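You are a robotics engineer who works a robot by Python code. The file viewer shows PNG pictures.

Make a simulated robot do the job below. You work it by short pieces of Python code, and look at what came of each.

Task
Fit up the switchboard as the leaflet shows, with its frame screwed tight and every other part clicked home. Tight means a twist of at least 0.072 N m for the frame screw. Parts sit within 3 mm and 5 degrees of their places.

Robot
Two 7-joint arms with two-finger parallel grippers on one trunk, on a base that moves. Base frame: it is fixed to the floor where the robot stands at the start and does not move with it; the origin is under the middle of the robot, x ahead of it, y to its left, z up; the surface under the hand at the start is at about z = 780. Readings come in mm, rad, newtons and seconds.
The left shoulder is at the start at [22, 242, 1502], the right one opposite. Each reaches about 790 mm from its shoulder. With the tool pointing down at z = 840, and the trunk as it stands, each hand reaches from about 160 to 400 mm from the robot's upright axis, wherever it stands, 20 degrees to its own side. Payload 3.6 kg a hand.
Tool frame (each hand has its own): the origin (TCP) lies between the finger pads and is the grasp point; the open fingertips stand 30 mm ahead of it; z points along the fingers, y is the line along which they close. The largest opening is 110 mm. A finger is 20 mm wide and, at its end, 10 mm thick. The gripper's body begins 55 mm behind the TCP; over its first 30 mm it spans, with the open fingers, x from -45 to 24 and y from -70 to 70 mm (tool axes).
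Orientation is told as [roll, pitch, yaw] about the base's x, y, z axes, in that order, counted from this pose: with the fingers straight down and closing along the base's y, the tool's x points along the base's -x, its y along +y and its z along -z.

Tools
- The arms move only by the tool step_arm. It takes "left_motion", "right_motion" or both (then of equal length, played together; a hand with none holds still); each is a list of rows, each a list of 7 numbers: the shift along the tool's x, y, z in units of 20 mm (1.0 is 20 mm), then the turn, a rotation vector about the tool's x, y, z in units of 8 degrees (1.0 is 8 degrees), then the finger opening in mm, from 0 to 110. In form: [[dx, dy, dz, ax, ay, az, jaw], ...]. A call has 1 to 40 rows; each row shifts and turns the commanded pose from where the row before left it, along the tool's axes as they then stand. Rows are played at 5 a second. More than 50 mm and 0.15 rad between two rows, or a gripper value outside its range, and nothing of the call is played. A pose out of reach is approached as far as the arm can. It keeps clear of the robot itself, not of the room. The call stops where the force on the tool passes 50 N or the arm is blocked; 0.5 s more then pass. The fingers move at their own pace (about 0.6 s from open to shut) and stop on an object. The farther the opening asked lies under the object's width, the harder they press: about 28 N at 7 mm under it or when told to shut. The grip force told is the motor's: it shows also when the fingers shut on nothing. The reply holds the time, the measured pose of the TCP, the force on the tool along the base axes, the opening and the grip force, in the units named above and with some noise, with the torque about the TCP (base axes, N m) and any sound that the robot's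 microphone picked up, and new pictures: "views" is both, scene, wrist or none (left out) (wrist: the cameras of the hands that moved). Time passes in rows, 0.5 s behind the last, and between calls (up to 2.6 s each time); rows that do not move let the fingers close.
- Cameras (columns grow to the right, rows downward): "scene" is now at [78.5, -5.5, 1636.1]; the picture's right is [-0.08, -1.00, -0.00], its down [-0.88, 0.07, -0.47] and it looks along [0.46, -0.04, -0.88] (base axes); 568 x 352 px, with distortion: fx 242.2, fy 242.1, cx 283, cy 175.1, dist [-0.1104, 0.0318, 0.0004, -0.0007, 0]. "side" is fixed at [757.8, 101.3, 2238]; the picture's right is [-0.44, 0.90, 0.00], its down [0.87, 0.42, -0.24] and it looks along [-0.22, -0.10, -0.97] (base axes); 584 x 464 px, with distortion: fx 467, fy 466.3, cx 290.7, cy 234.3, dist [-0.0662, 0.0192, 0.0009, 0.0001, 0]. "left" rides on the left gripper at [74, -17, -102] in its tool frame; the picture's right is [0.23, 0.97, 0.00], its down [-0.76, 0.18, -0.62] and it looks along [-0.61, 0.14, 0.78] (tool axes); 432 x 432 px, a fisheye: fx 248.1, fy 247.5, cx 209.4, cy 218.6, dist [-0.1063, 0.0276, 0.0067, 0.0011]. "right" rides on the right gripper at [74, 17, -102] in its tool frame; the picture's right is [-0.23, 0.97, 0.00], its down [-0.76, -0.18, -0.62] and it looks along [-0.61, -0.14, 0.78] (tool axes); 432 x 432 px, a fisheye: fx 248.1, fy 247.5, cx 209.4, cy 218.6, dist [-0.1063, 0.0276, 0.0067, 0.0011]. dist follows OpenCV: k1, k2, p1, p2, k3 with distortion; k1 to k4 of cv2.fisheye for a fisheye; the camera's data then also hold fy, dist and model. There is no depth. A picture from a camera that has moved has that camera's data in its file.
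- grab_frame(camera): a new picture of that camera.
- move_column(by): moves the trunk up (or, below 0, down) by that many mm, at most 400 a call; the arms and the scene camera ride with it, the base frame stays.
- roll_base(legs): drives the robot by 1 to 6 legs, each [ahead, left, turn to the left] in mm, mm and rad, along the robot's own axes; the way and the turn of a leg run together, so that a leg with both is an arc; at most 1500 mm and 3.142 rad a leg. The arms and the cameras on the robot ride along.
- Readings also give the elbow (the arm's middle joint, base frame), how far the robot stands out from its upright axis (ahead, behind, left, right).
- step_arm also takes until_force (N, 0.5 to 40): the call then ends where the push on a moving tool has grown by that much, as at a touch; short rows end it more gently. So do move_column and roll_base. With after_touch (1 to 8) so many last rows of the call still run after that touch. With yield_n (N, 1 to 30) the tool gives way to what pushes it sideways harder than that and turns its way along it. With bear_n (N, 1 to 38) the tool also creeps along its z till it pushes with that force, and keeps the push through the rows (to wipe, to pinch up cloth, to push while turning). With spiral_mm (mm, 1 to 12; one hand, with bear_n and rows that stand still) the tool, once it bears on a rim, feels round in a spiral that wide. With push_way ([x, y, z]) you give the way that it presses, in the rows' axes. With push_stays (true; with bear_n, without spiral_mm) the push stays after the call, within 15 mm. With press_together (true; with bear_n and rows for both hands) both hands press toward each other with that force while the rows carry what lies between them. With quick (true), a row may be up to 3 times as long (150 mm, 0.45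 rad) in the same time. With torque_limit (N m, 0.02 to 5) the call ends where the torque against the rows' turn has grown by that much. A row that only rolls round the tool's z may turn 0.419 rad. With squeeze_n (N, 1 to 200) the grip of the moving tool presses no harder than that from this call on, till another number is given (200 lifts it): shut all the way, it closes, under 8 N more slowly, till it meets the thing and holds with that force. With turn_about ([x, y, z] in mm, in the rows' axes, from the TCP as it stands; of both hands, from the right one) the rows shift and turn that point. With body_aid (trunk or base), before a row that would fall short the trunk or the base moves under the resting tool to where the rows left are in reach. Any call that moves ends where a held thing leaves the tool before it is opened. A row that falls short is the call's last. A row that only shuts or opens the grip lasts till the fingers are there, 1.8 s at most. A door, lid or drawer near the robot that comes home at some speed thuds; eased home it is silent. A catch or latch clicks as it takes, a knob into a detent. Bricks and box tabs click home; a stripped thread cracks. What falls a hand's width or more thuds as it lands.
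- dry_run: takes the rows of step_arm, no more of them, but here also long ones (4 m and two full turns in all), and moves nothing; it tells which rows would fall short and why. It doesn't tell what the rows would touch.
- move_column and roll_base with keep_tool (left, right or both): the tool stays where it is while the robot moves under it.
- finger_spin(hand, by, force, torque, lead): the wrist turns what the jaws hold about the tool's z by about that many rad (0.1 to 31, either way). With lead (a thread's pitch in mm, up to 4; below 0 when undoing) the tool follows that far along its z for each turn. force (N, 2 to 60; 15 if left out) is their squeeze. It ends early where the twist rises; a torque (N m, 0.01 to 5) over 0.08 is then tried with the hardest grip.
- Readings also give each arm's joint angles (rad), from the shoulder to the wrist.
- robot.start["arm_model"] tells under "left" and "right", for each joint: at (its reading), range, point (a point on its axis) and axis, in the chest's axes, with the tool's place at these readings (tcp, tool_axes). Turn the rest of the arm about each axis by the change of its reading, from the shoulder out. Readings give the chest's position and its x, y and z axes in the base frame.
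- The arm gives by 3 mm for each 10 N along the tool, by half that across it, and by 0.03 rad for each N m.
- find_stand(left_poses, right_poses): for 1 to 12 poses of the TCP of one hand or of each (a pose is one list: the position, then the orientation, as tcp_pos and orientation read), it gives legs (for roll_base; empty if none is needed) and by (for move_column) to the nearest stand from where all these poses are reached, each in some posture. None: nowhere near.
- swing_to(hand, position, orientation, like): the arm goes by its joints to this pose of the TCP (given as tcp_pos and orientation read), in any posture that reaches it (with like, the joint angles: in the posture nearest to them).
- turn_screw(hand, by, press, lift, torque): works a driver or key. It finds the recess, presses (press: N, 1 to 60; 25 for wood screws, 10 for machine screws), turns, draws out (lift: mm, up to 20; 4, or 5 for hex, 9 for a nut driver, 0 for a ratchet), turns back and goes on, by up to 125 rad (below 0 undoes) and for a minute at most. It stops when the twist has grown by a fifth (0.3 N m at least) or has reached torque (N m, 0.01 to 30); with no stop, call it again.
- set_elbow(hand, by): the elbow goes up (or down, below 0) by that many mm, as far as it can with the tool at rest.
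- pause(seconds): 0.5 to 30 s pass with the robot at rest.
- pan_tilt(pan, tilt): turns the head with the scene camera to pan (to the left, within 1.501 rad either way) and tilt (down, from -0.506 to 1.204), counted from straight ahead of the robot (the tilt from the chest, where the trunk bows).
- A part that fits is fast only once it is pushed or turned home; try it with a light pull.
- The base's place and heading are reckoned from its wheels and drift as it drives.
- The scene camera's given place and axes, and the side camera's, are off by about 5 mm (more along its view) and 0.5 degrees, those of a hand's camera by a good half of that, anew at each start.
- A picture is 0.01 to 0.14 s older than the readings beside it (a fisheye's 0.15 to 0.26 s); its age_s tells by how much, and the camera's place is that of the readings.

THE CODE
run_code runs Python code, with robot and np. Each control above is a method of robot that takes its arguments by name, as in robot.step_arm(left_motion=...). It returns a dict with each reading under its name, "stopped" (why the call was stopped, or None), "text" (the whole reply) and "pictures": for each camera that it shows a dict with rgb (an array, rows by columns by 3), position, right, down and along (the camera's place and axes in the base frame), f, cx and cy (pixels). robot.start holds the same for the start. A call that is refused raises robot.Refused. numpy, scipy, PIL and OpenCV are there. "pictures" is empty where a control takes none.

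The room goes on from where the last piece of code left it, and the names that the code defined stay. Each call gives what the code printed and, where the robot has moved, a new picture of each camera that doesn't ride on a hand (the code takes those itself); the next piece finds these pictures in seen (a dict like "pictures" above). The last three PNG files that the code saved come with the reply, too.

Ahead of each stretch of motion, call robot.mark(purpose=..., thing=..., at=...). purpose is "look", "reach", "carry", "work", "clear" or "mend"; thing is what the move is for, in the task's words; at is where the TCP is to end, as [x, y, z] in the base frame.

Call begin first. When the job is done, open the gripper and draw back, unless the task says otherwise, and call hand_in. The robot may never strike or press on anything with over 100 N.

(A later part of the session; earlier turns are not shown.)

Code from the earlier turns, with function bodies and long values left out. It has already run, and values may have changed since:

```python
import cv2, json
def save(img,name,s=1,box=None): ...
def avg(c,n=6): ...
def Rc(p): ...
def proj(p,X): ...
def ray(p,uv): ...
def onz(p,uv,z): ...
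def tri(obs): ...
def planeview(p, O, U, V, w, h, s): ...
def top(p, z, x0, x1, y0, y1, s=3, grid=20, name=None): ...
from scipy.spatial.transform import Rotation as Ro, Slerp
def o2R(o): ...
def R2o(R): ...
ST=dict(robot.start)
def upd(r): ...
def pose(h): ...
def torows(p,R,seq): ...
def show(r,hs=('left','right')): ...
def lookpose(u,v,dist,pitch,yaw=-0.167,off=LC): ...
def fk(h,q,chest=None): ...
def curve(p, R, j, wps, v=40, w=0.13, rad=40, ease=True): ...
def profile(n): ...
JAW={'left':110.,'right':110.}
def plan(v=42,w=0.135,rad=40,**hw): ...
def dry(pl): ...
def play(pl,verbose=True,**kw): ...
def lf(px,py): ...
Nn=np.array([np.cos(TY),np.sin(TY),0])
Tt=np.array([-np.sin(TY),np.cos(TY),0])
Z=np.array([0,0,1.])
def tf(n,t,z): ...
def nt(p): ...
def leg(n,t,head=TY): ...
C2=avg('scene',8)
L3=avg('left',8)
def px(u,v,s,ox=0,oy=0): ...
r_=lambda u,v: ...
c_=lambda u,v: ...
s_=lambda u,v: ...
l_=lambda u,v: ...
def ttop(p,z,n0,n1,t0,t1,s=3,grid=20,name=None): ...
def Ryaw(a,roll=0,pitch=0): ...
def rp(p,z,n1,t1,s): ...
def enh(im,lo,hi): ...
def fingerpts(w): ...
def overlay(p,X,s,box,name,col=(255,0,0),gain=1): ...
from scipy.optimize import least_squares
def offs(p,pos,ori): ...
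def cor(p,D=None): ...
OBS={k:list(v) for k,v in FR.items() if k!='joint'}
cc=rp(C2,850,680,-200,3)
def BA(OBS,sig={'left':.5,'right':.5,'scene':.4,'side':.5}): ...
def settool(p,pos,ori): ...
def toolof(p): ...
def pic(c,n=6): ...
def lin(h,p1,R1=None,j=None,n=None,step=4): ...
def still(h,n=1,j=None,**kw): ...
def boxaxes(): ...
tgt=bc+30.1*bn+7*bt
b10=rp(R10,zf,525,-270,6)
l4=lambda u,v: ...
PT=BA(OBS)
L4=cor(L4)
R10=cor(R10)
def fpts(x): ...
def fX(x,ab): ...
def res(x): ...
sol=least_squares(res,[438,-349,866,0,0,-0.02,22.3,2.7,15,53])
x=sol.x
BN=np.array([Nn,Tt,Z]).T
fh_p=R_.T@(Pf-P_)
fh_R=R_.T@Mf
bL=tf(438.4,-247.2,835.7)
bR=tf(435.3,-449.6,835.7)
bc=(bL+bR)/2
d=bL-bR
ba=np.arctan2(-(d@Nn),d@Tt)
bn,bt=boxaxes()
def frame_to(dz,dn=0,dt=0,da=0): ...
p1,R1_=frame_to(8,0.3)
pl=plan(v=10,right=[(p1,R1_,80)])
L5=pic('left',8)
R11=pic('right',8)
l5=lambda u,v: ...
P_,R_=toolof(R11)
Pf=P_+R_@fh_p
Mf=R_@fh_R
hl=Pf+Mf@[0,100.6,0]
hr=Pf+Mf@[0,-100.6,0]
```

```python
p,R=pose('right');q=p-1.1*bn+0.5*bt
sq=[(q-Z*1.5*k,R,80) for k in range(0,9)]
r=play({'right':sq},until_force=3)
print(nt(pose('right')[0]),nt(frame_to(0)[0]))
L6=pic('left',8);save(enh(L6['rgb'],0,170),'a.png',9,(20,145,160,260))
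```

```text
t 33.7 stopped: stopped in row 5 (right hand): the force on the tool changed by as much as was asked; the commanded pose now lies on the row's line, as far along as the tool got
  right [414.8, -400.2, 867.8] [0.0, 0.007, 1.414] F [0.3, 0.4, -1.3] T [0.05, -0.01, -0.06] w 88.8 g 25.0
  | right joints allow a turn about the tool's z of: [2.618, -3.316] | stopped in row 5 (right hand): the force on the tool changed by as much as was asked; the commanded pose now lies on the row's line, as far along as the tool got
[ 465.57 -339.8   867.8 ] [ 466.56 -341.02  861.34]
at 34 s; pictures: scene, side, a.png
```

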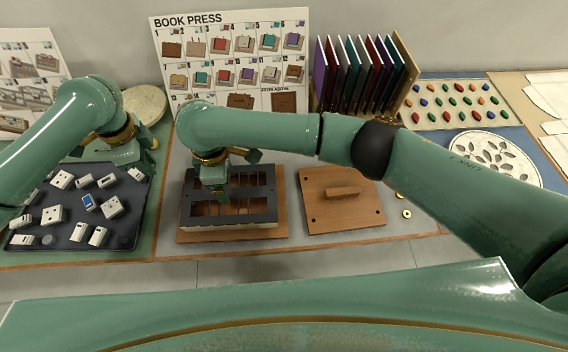

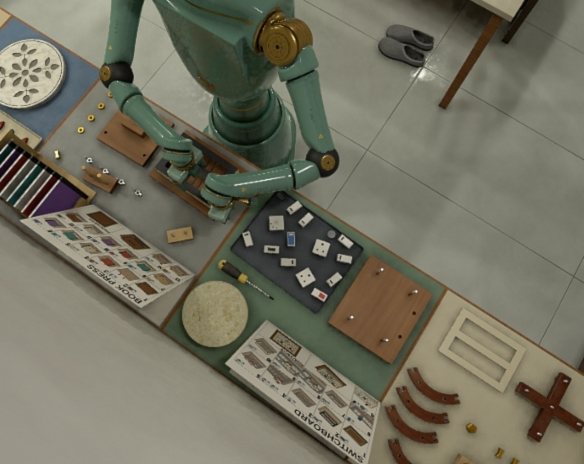

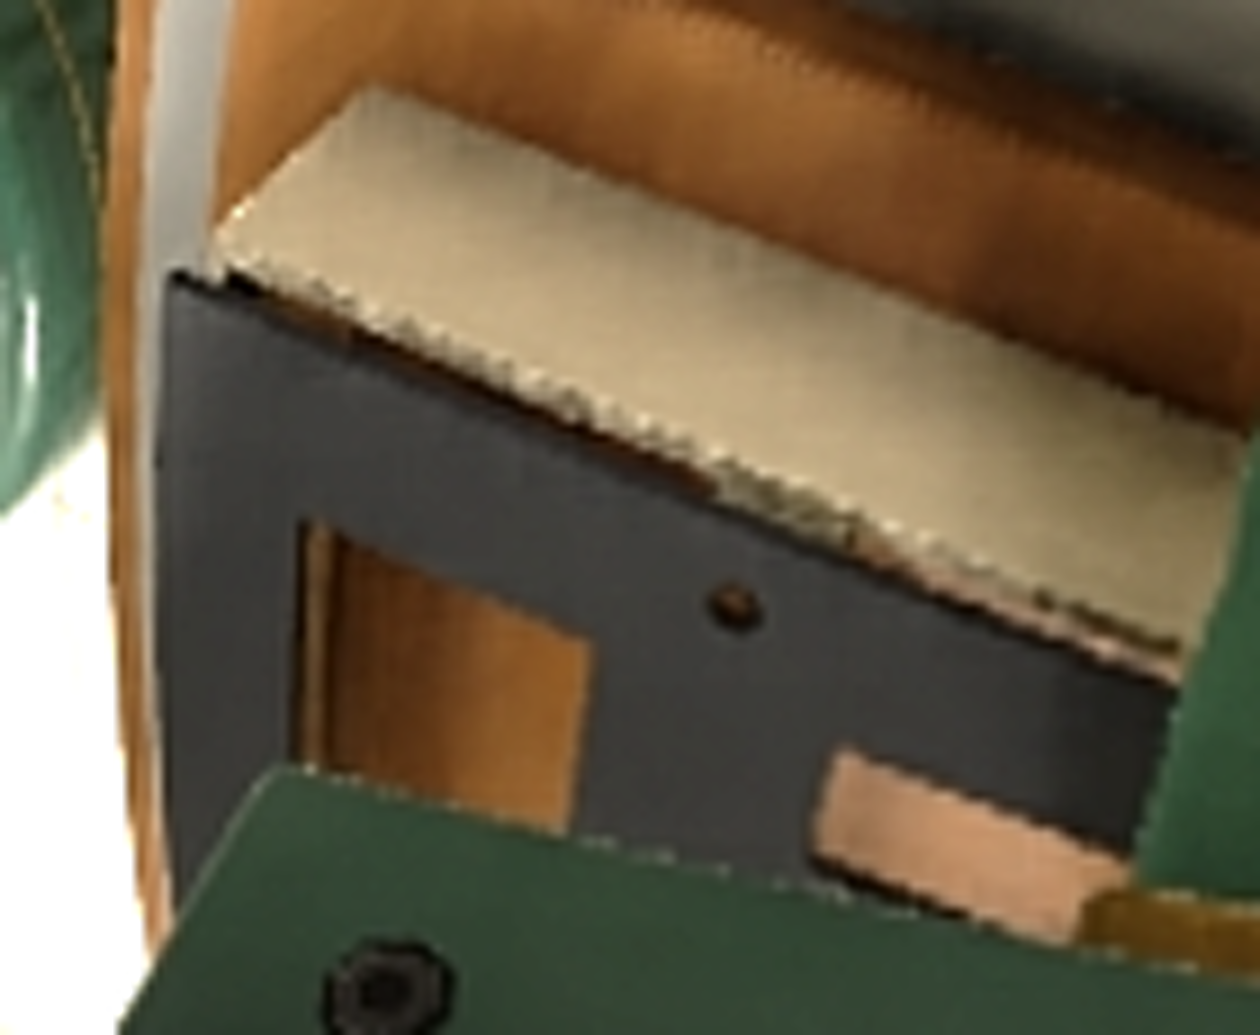

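```python
P_,R_=pose('right');Pf=P_+R_@fh_p;Mf=R_@fh_R
hl=Pf+Mf@[0,100.6,0];hr=Pf+Mf@[0,-100.6,0];print(nt(hl),nt(hr))
print('hole L6',nt(onz(L6,l5(735,607),hl[2])),'corner',nt(onz(L6,l5(166,288),hl[2])))
print(fk('right',ST['right_joint angles'])[0],ST['right_tcp_pos'],ST['chest position'],ST['left_tcp_pos'])
R12=pic('right',8)
print(cv2.phaseCorrelate(R12['rgb'][20:148,120:248].mean(2),R10['rgb'][20:148,120:248].mean(2)))
save(enh(ttop(R12,Pf[2],350,525,-470,-270,6,20),0,130),'b.png')
C6=pic('scene',10);save(enh(C6['rgb'],0,200),'a.png',10,(168,155,292,248))
```

```text
[ 437.56 -246.46  844.99] [ 433.95 -447.63  844.51]
hole L6 [[ 438.33 -247.22  844.99]] corner [[ 364.07 -236.51  844.99]]
[ 415.16 -401.47  868.46] [414.8, -400.2, 867.8] [43.1, -456.0, 1236.7] [477.3, -232.0, 905.0]
((-2.2389896150595376, 0.7640143528175187), 0.1382128392015826)
at 34 s; pictures: b.png, a.png
```

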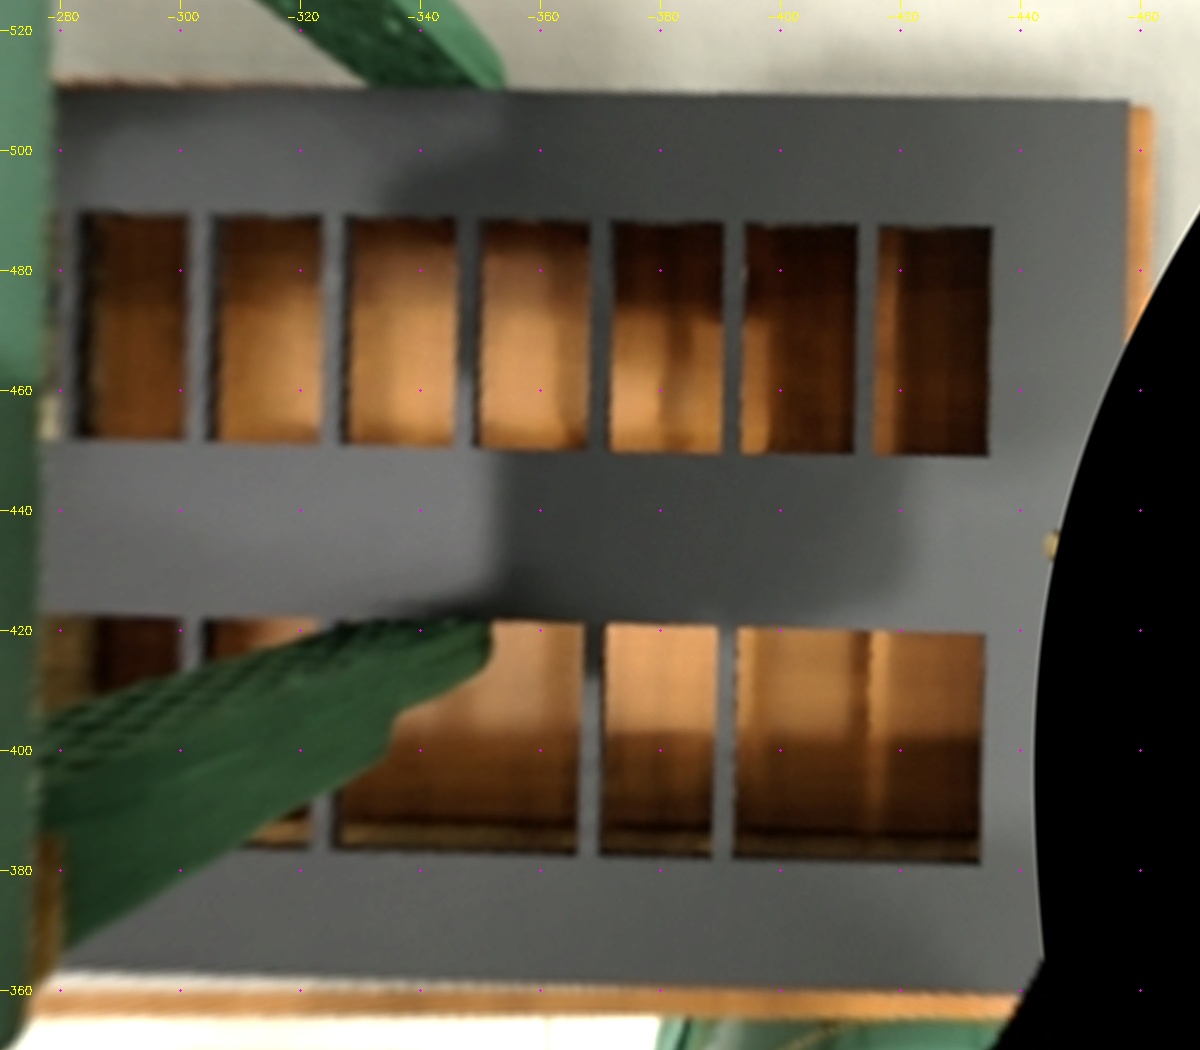

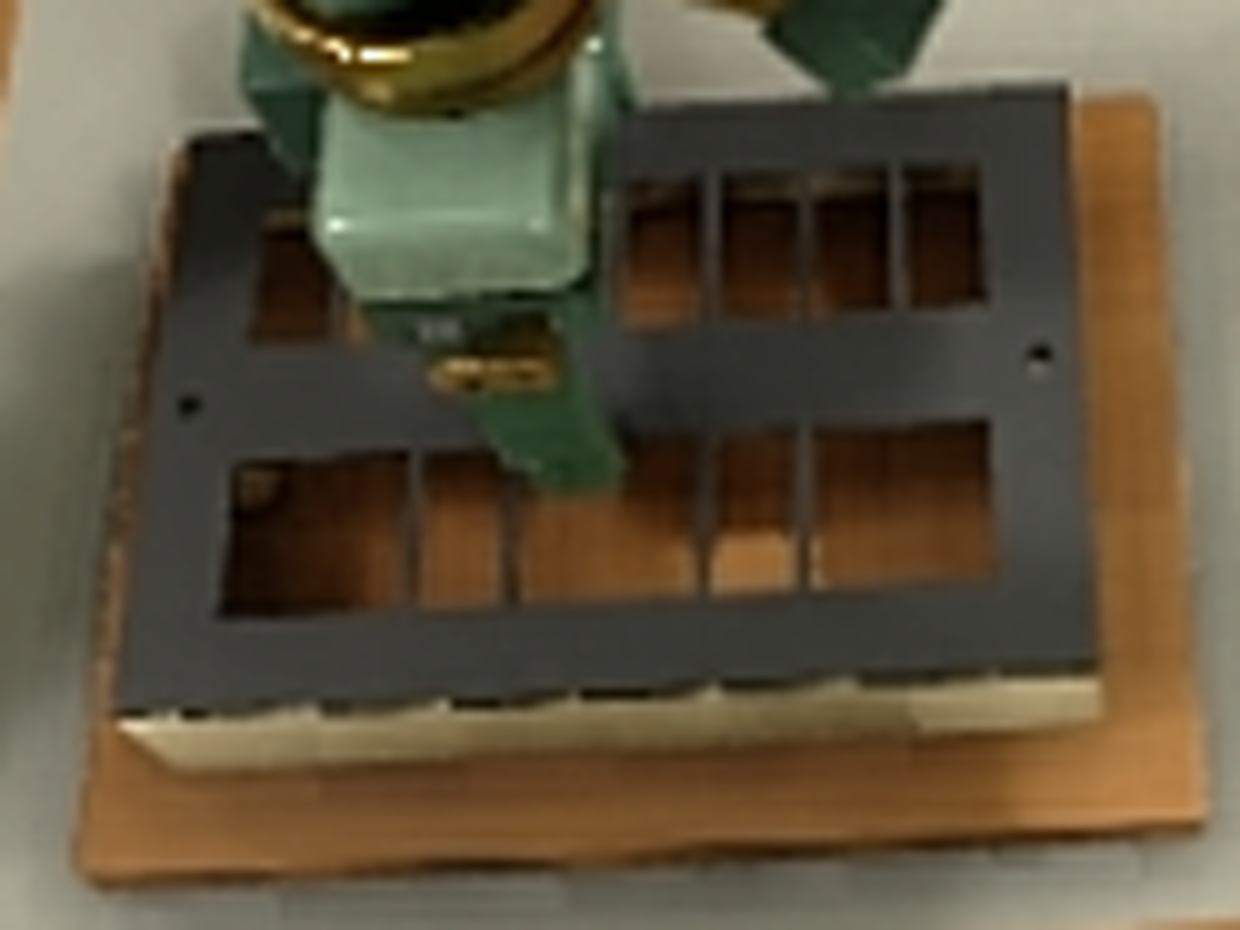

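```python
r=upd(robot.step_arm(right_motion=[[0,0,1.5/20,0,0,0,80],[0,0,1.2/20,0,0,0,80]]+[[0,0,0,0,0,0,80]]*3,views='none'));show(r,['right'])
print(nt(ST['right_ft_force']),nt(ST['right_wrist_torque']),nt(pose('right')[0]),nt(fk('right',ST['right_joint angles'])[0]))
L7=pic('left',8);save(enh(L7['rgb'],0,170),'a.png',9,(20,145,160,260))
```

```text
t 34.7 stopped: None
  right [416.0, -401.8, 866.9] [-0.009, 0.004, 1.412] F [0.4, -0.5, 5.2] T [0.04, -0.27, -0.22] w 88.8 g 25.3
  | right joints allow a turn about the tool's z of: [2.443, -3.316]
[ 0.46 -0.44  5.2 ] [ 0.08 -0.26 -0.22] [ 466.98 -341.22  866.9 ] [ 465.84 -340.59  867.79]
at 35 s; pictures: scene, side, a.png
```

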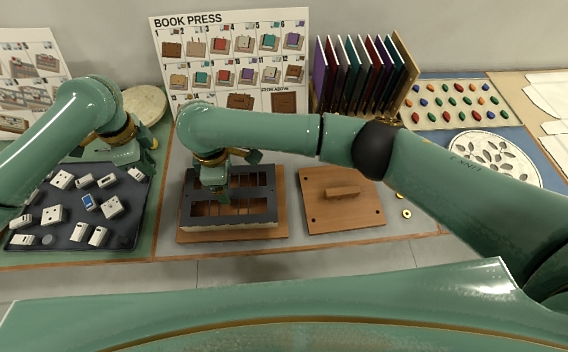

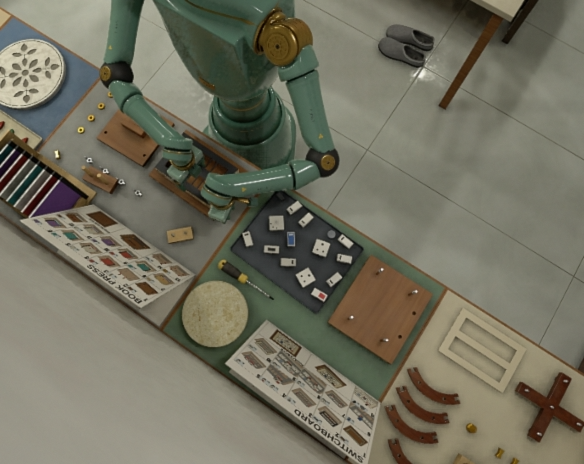

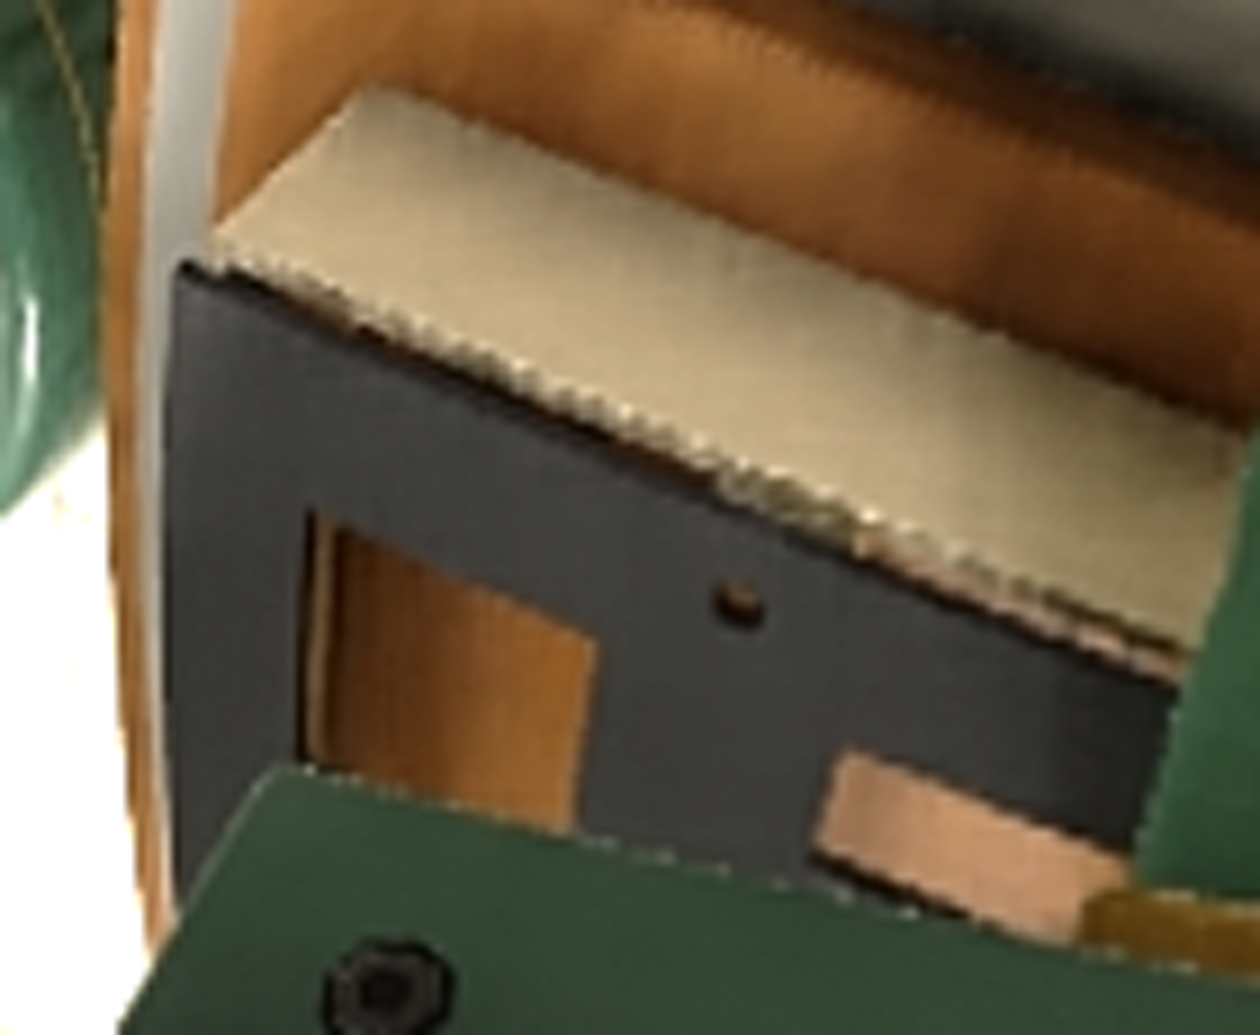

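```python
a=0.007/np.radians(8)
r=upd(robot.step_arm(right_motion=[[0,0,0,0,0,a,80]]+[[0,0,0,0,0,0,80]]*3,views='none'));show(r,['right'])
print(nt(ST['right_ft_force']),nt(ST['right_wrist_torque']),nt(pose('right')[0]),nt(fk('right',ST['right_joint angles'])[0]))
L7=pic('left',8);save(enh(L7['rgb'],0,170),'a.png',9,(20,145,160,260))
```

```text
t 35.6 stopped: None
  right [416.0, -401.6, 866.9] [-0.012, 0.013, 1.41] F [0.8, -2.3, 7.6] T [-0.04, -0.36, -0.04] w 88.8 g 25.1
  | right joints allow a turn about the tool's z of: [2.443, -3.316]
[ 1.11 -2.17  7.6 ] [ 0.01 -0.36 -0.04] [ 466.95 -341.02  866.9 ] [ 465.46 -339.25  868.64]
at 36 s; pictures: scene, side, a.png
```

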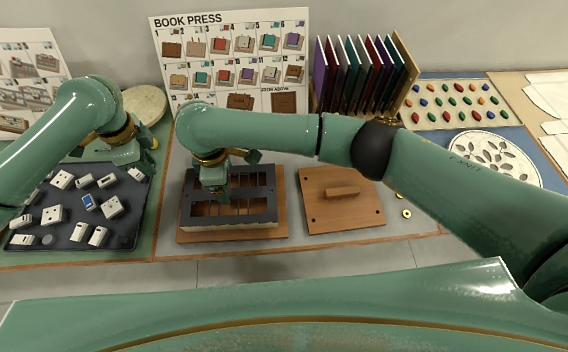

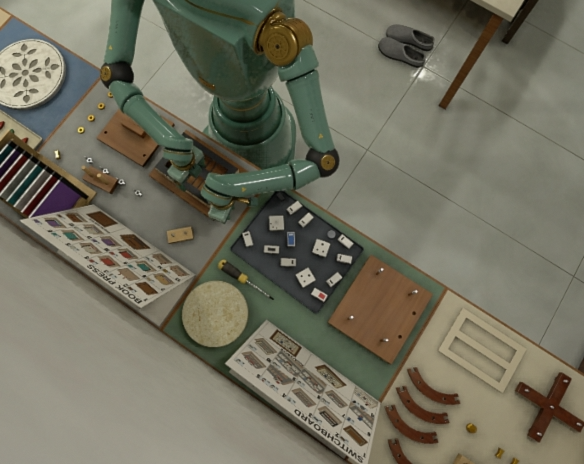

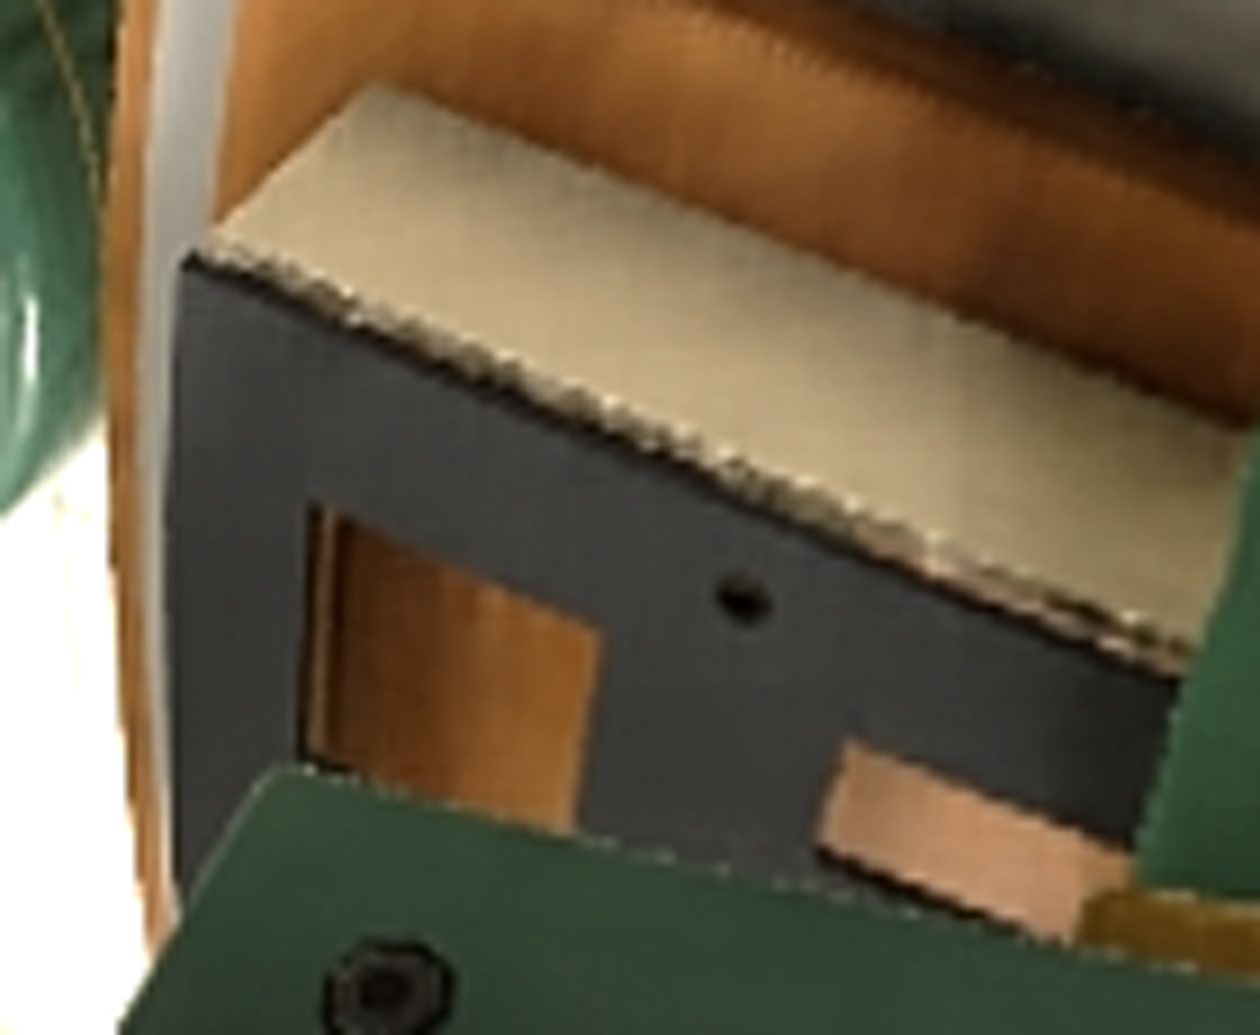

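```python
r=upd(robot.step_arm(right_motion=[[0,0,-1.8/20,0,0,0,80],[0,0,0,0,0,0,96],[0,0,0,0,0,0,96],[0,0,0,0,0,0,96]],views='none'));JAW['right']=96;show(r,['right'])
L8=pic('left',8);save(enh(L8['rgb'],0,170),'a.png',9,(20,145,160,260))
R13=pic('right',8);save(enh(ttop(R13,839,350,525,-470,-270,6,20),0,130),'b.png')
C6=pic('scene',10);save(enh(C6['rgb'],0,200),'c.png',10,(168,155,292,248))
```

```text
t 36.5 stopped: None
  right [415.2, -401.9, 866.7] [0.0, 0.014, 1.412] F [0.8, 0.0, 0.0] T [0.01, -0.02, 0.0] w 95.5 g 0.0
  | right joints allow a turn about the tool's z of: [2.443, -3.316]
at 37 s; pictures: scene, side, a.png, b.png, c.png
```

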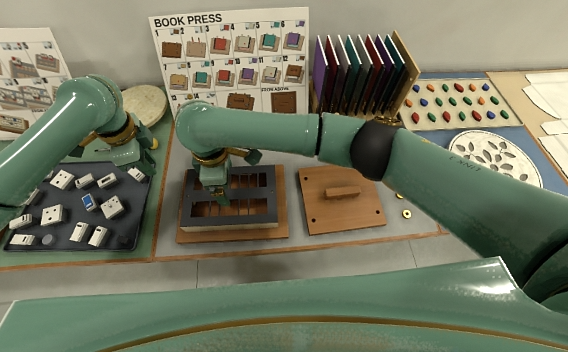

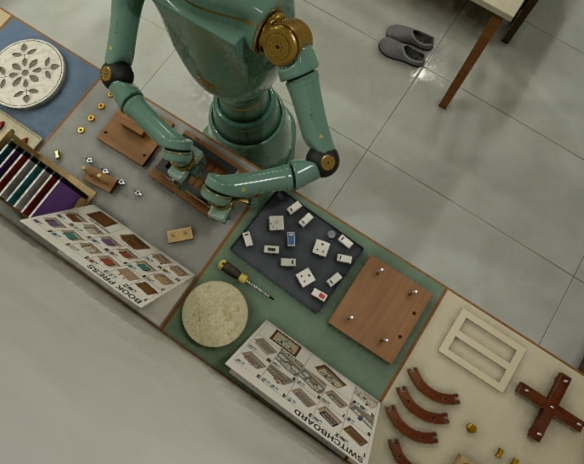

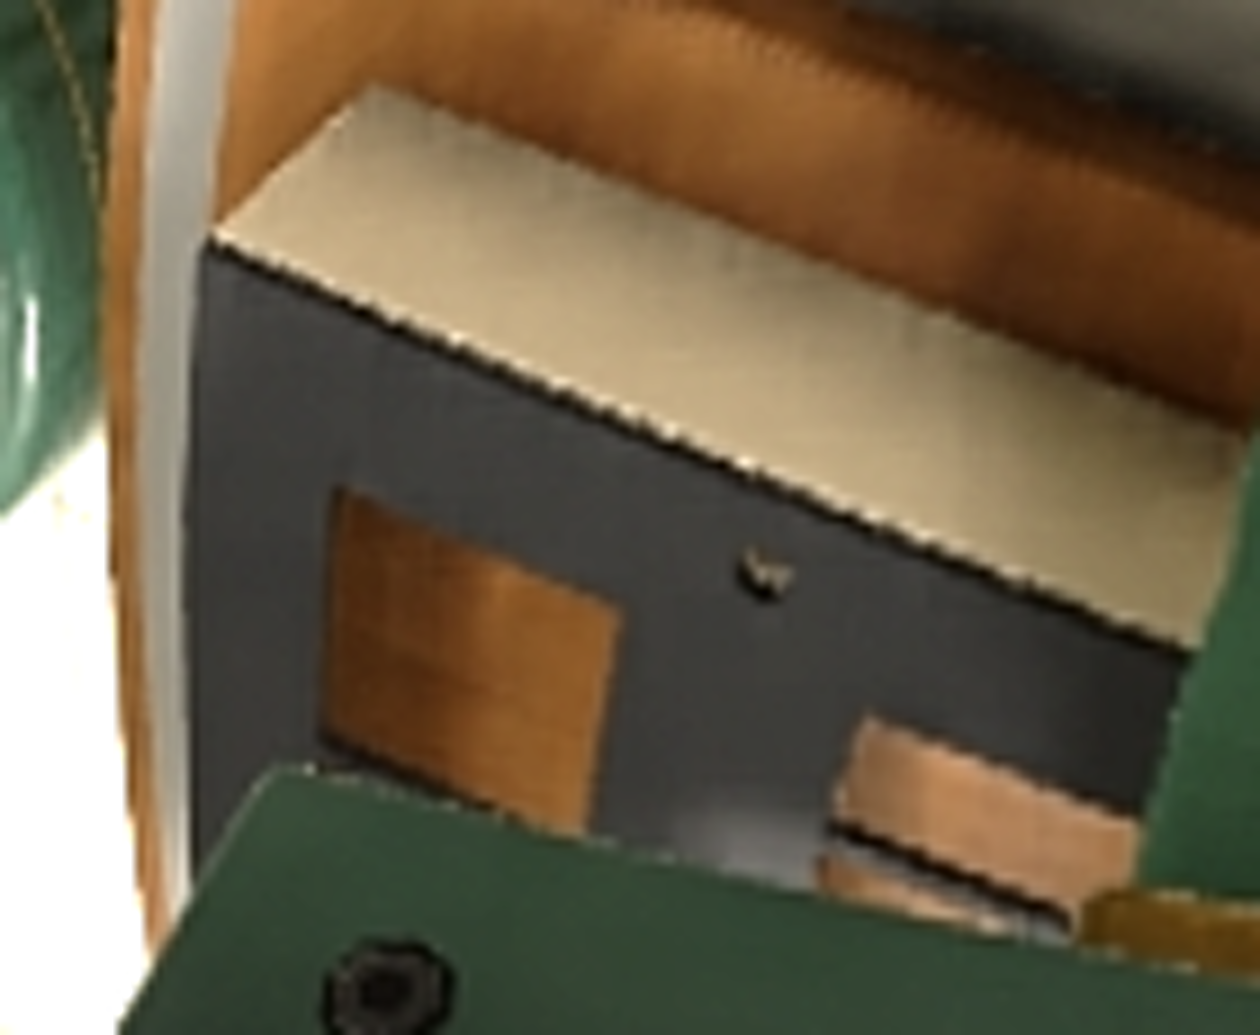

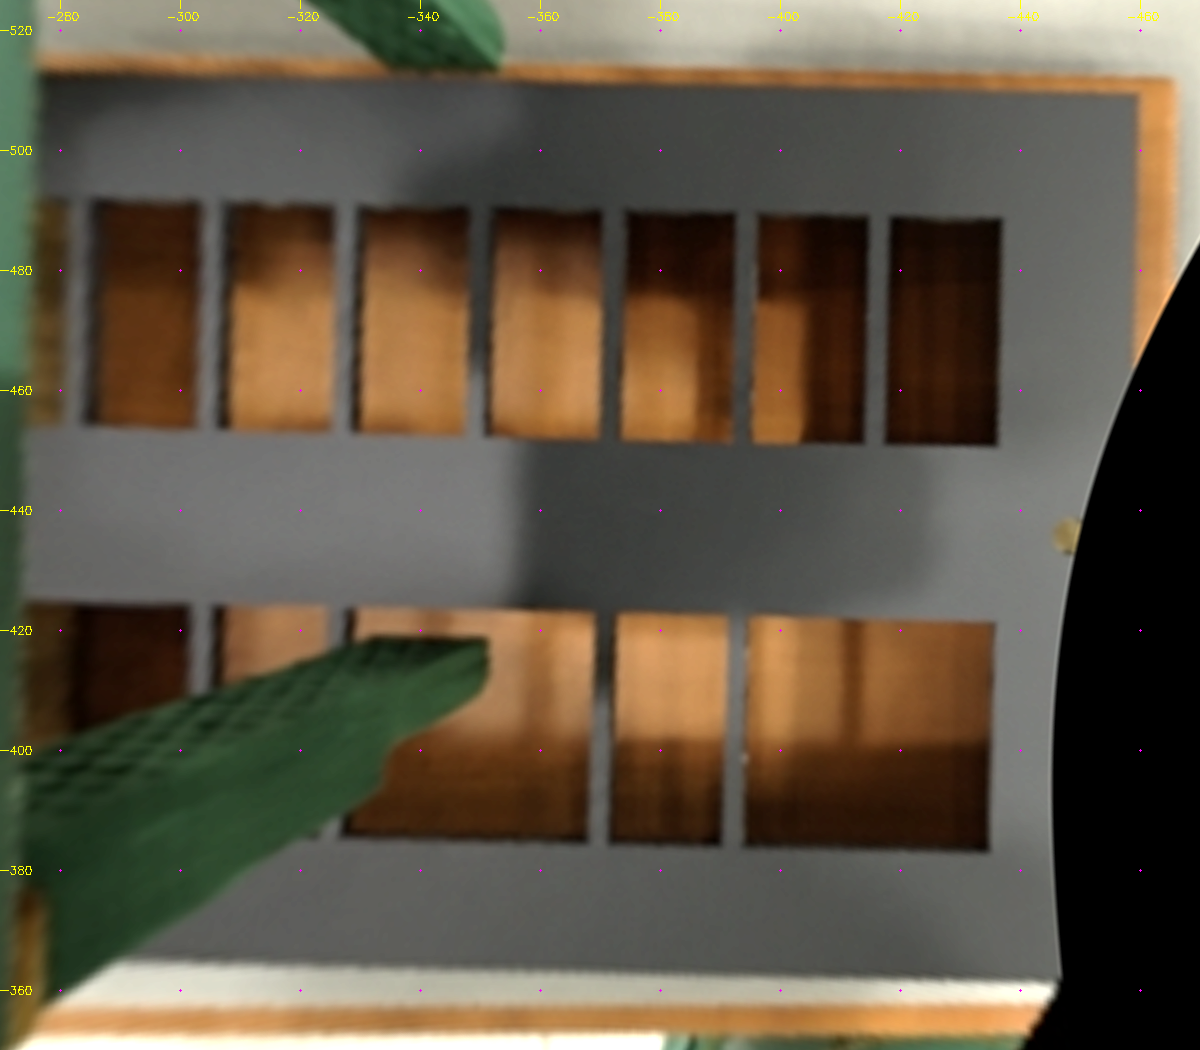

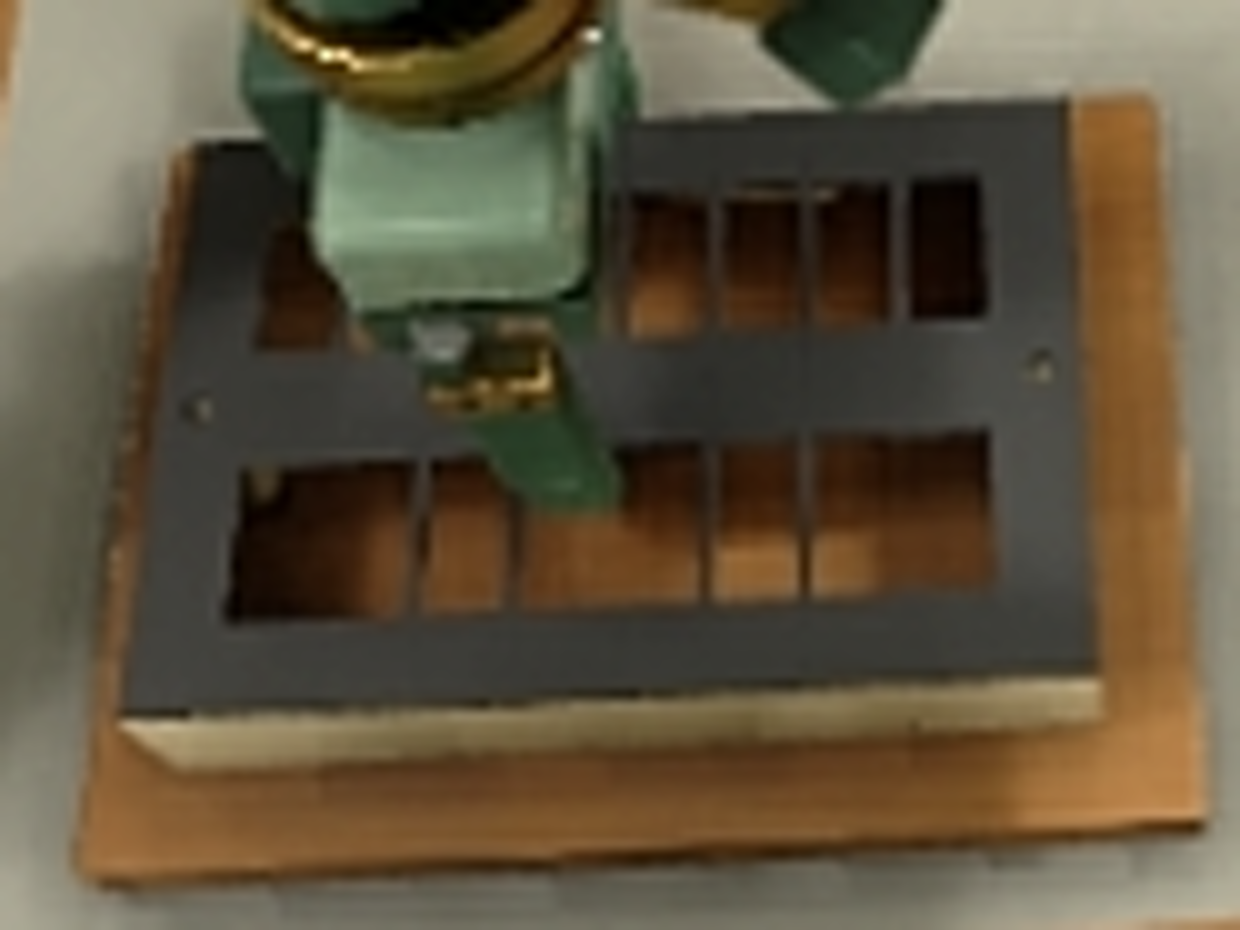

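```python
save(L3['rgb'],'a.png',14,(138,140,208,192));save(R10['rgb'],'b.png',14,(55,195,110,250))
save(C2['rgb'],'c.png',20,(190,122,232,160))
```

```text
at 37 s; pictures: a.png, b.png, c.png
```

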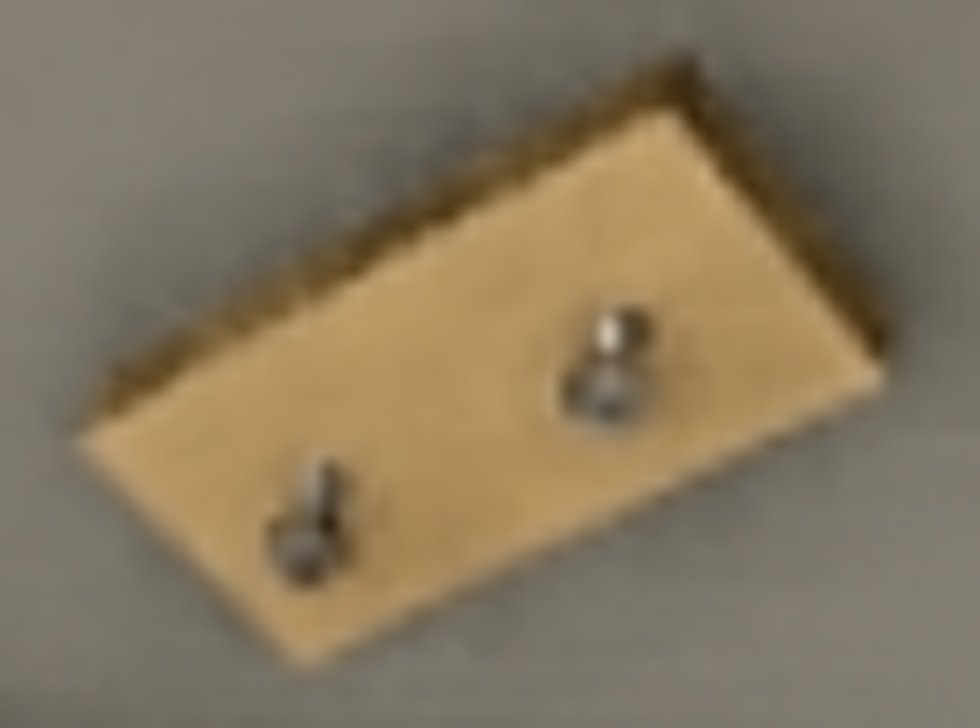

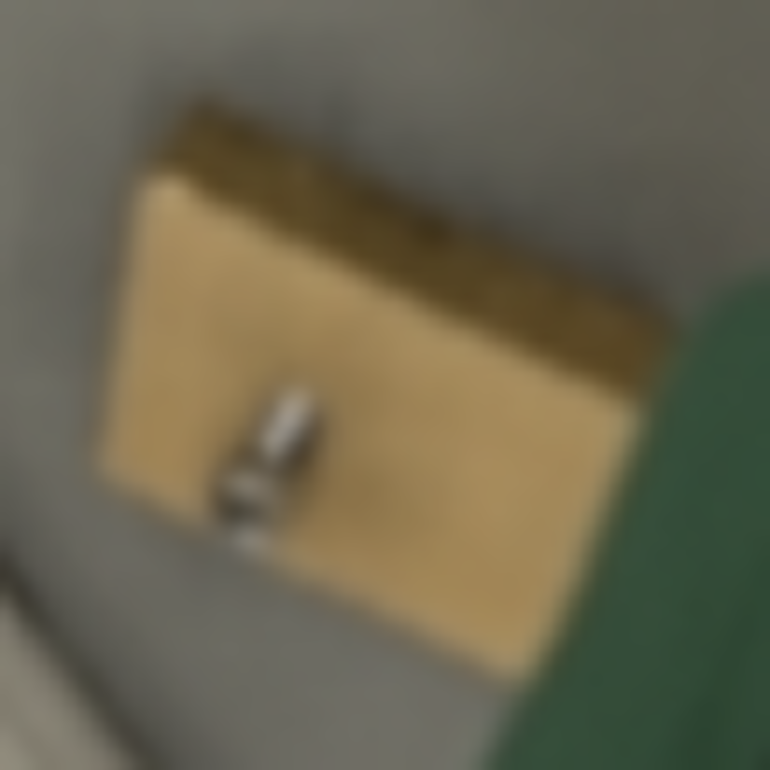

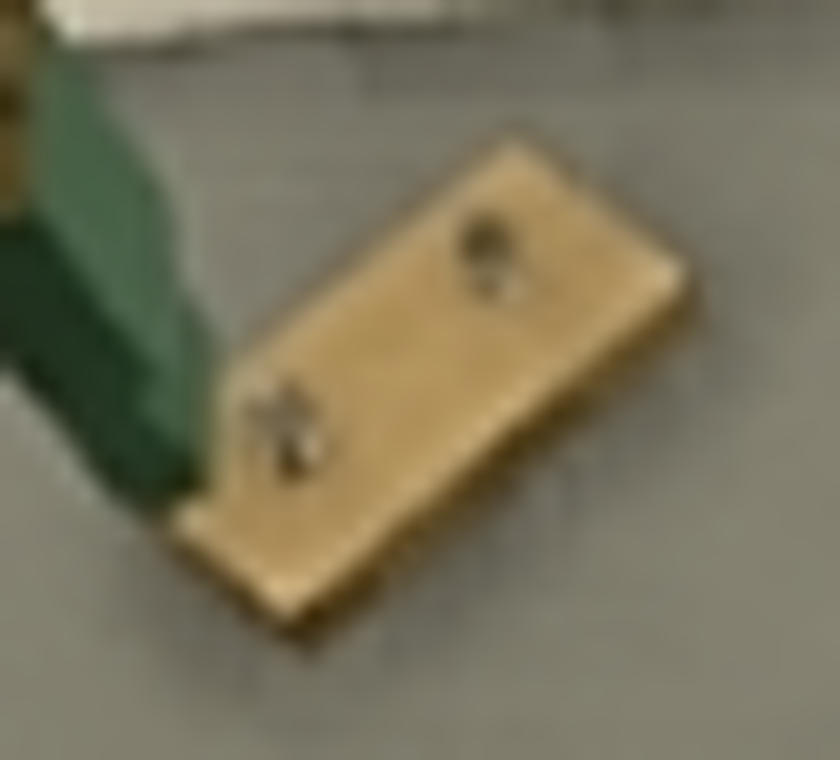

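```python
lb=lambda u,v:(cor(L3),px(u,v,14,138,140));rb=lambda u,v:(cor(R10),px(u,v,14,55,195));cb=lambda u,v:(cor(C2),px(u,v,20,190,122))
for k,o in {'headFar':[lb(308,548),rb(245,505),cb(487,240)],'baseFar':[lb(322,478),rb(295,405),cb(503,285)],'headNear':[lb(605,393),cb(280,410)],'c1':[lb(305,672),rb(92,468),cb(512,135)],'c2':[lb(72,440),rb(148,172),cb(692,268)],'c3':[lb(670,102),cb(290,620)]}.items():
    X,e=tri(o);print(k,nt(X),np.round(e,1));PT[k]=X
print(ST['chest position'])
for n_,t_ in[(640,-269),(667,-295)]:
  for yaw in[0,-0.7]:
    print(n_,yaw,dry({'left':[(tf(n_,t_,860),Ryaw(yaw),22),(tf(n_,t_,828),Ryaw(yaw),22)]}))
```

```text
headFar [ 649.53 -292.07  803.17] [0.9 1.2 0.4]
baseFar [ 649.66 -292.41  791.4 ] [1.2 1.9 1.3]
headNear [ 619.45 -264.59  806.8 ] [0.3 0.3]
c1 [ 678.93 -291.71  791.06] [1.4 1.8 1. ]
c2 [ 647.9  -320.32  793.84] [1.2 2.3 1.1]
c3 [ 592.97 -264.19  792.59] [0.5 0.5]
[43.4, -455.3, 1236.7]
640 0 every row is in reach
640 -0.7 every row is in reach
667 0 every row is in reach
667 -0.7 every row is in reach
at 37 s; pictures: scene, side
```

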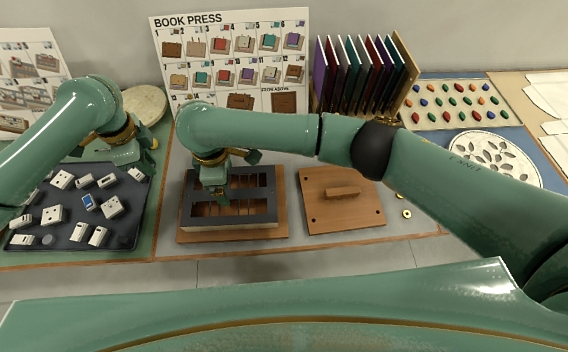

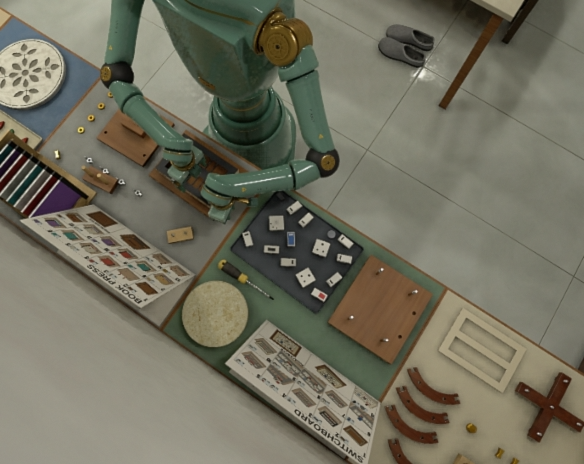

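```python
p,R=pose('right')
robot.mark(purpose='reach',thing='frame screw',at=tf(620,-265,830).tolist())
pl=plan(v=36,rad=25,right=[(p+Z*45,R,96),(tf(455,-630,935),Ryaw(1.4),96)],left=[(tf(600,-245,900),Ryaw(-0.85),22),(tf(620,-265,856),Ryaw(-0.73),22)])
for h in pl: pl[h].append(pl[h][-1])
print(dry(pl))
r=play(pl)
L9=pic('left',10);save(L9['rgb'],'a.png',2.5,(0,0,432,300));save(L9['rgb'],'b.png',9,(150,90,270,210))
```

```text
every row is in reach
t 39.4 stopped: None
  right [363.3, -687.3, 932.6] [0.003, -0.004, 1.264] F [-0.1, 0.3, -0.6] T [-0.01, 0.02, -0.02] w 95.5 g 0.0
  left [578.4, -347.9, 858.0] [-0.002, 0.0, -0.866] F [0.7, 0.3, -0.5] T [-0.02, -0.02, 0.02] w 21.9 g 0.0
  | left joints allow a turn about the tool's z of: [3.491, -2.443] | right joints allow a turn about the tool's z of: [2.618, -3.84]
at 39 s; pictures: scene, side, a.png, b.png
```

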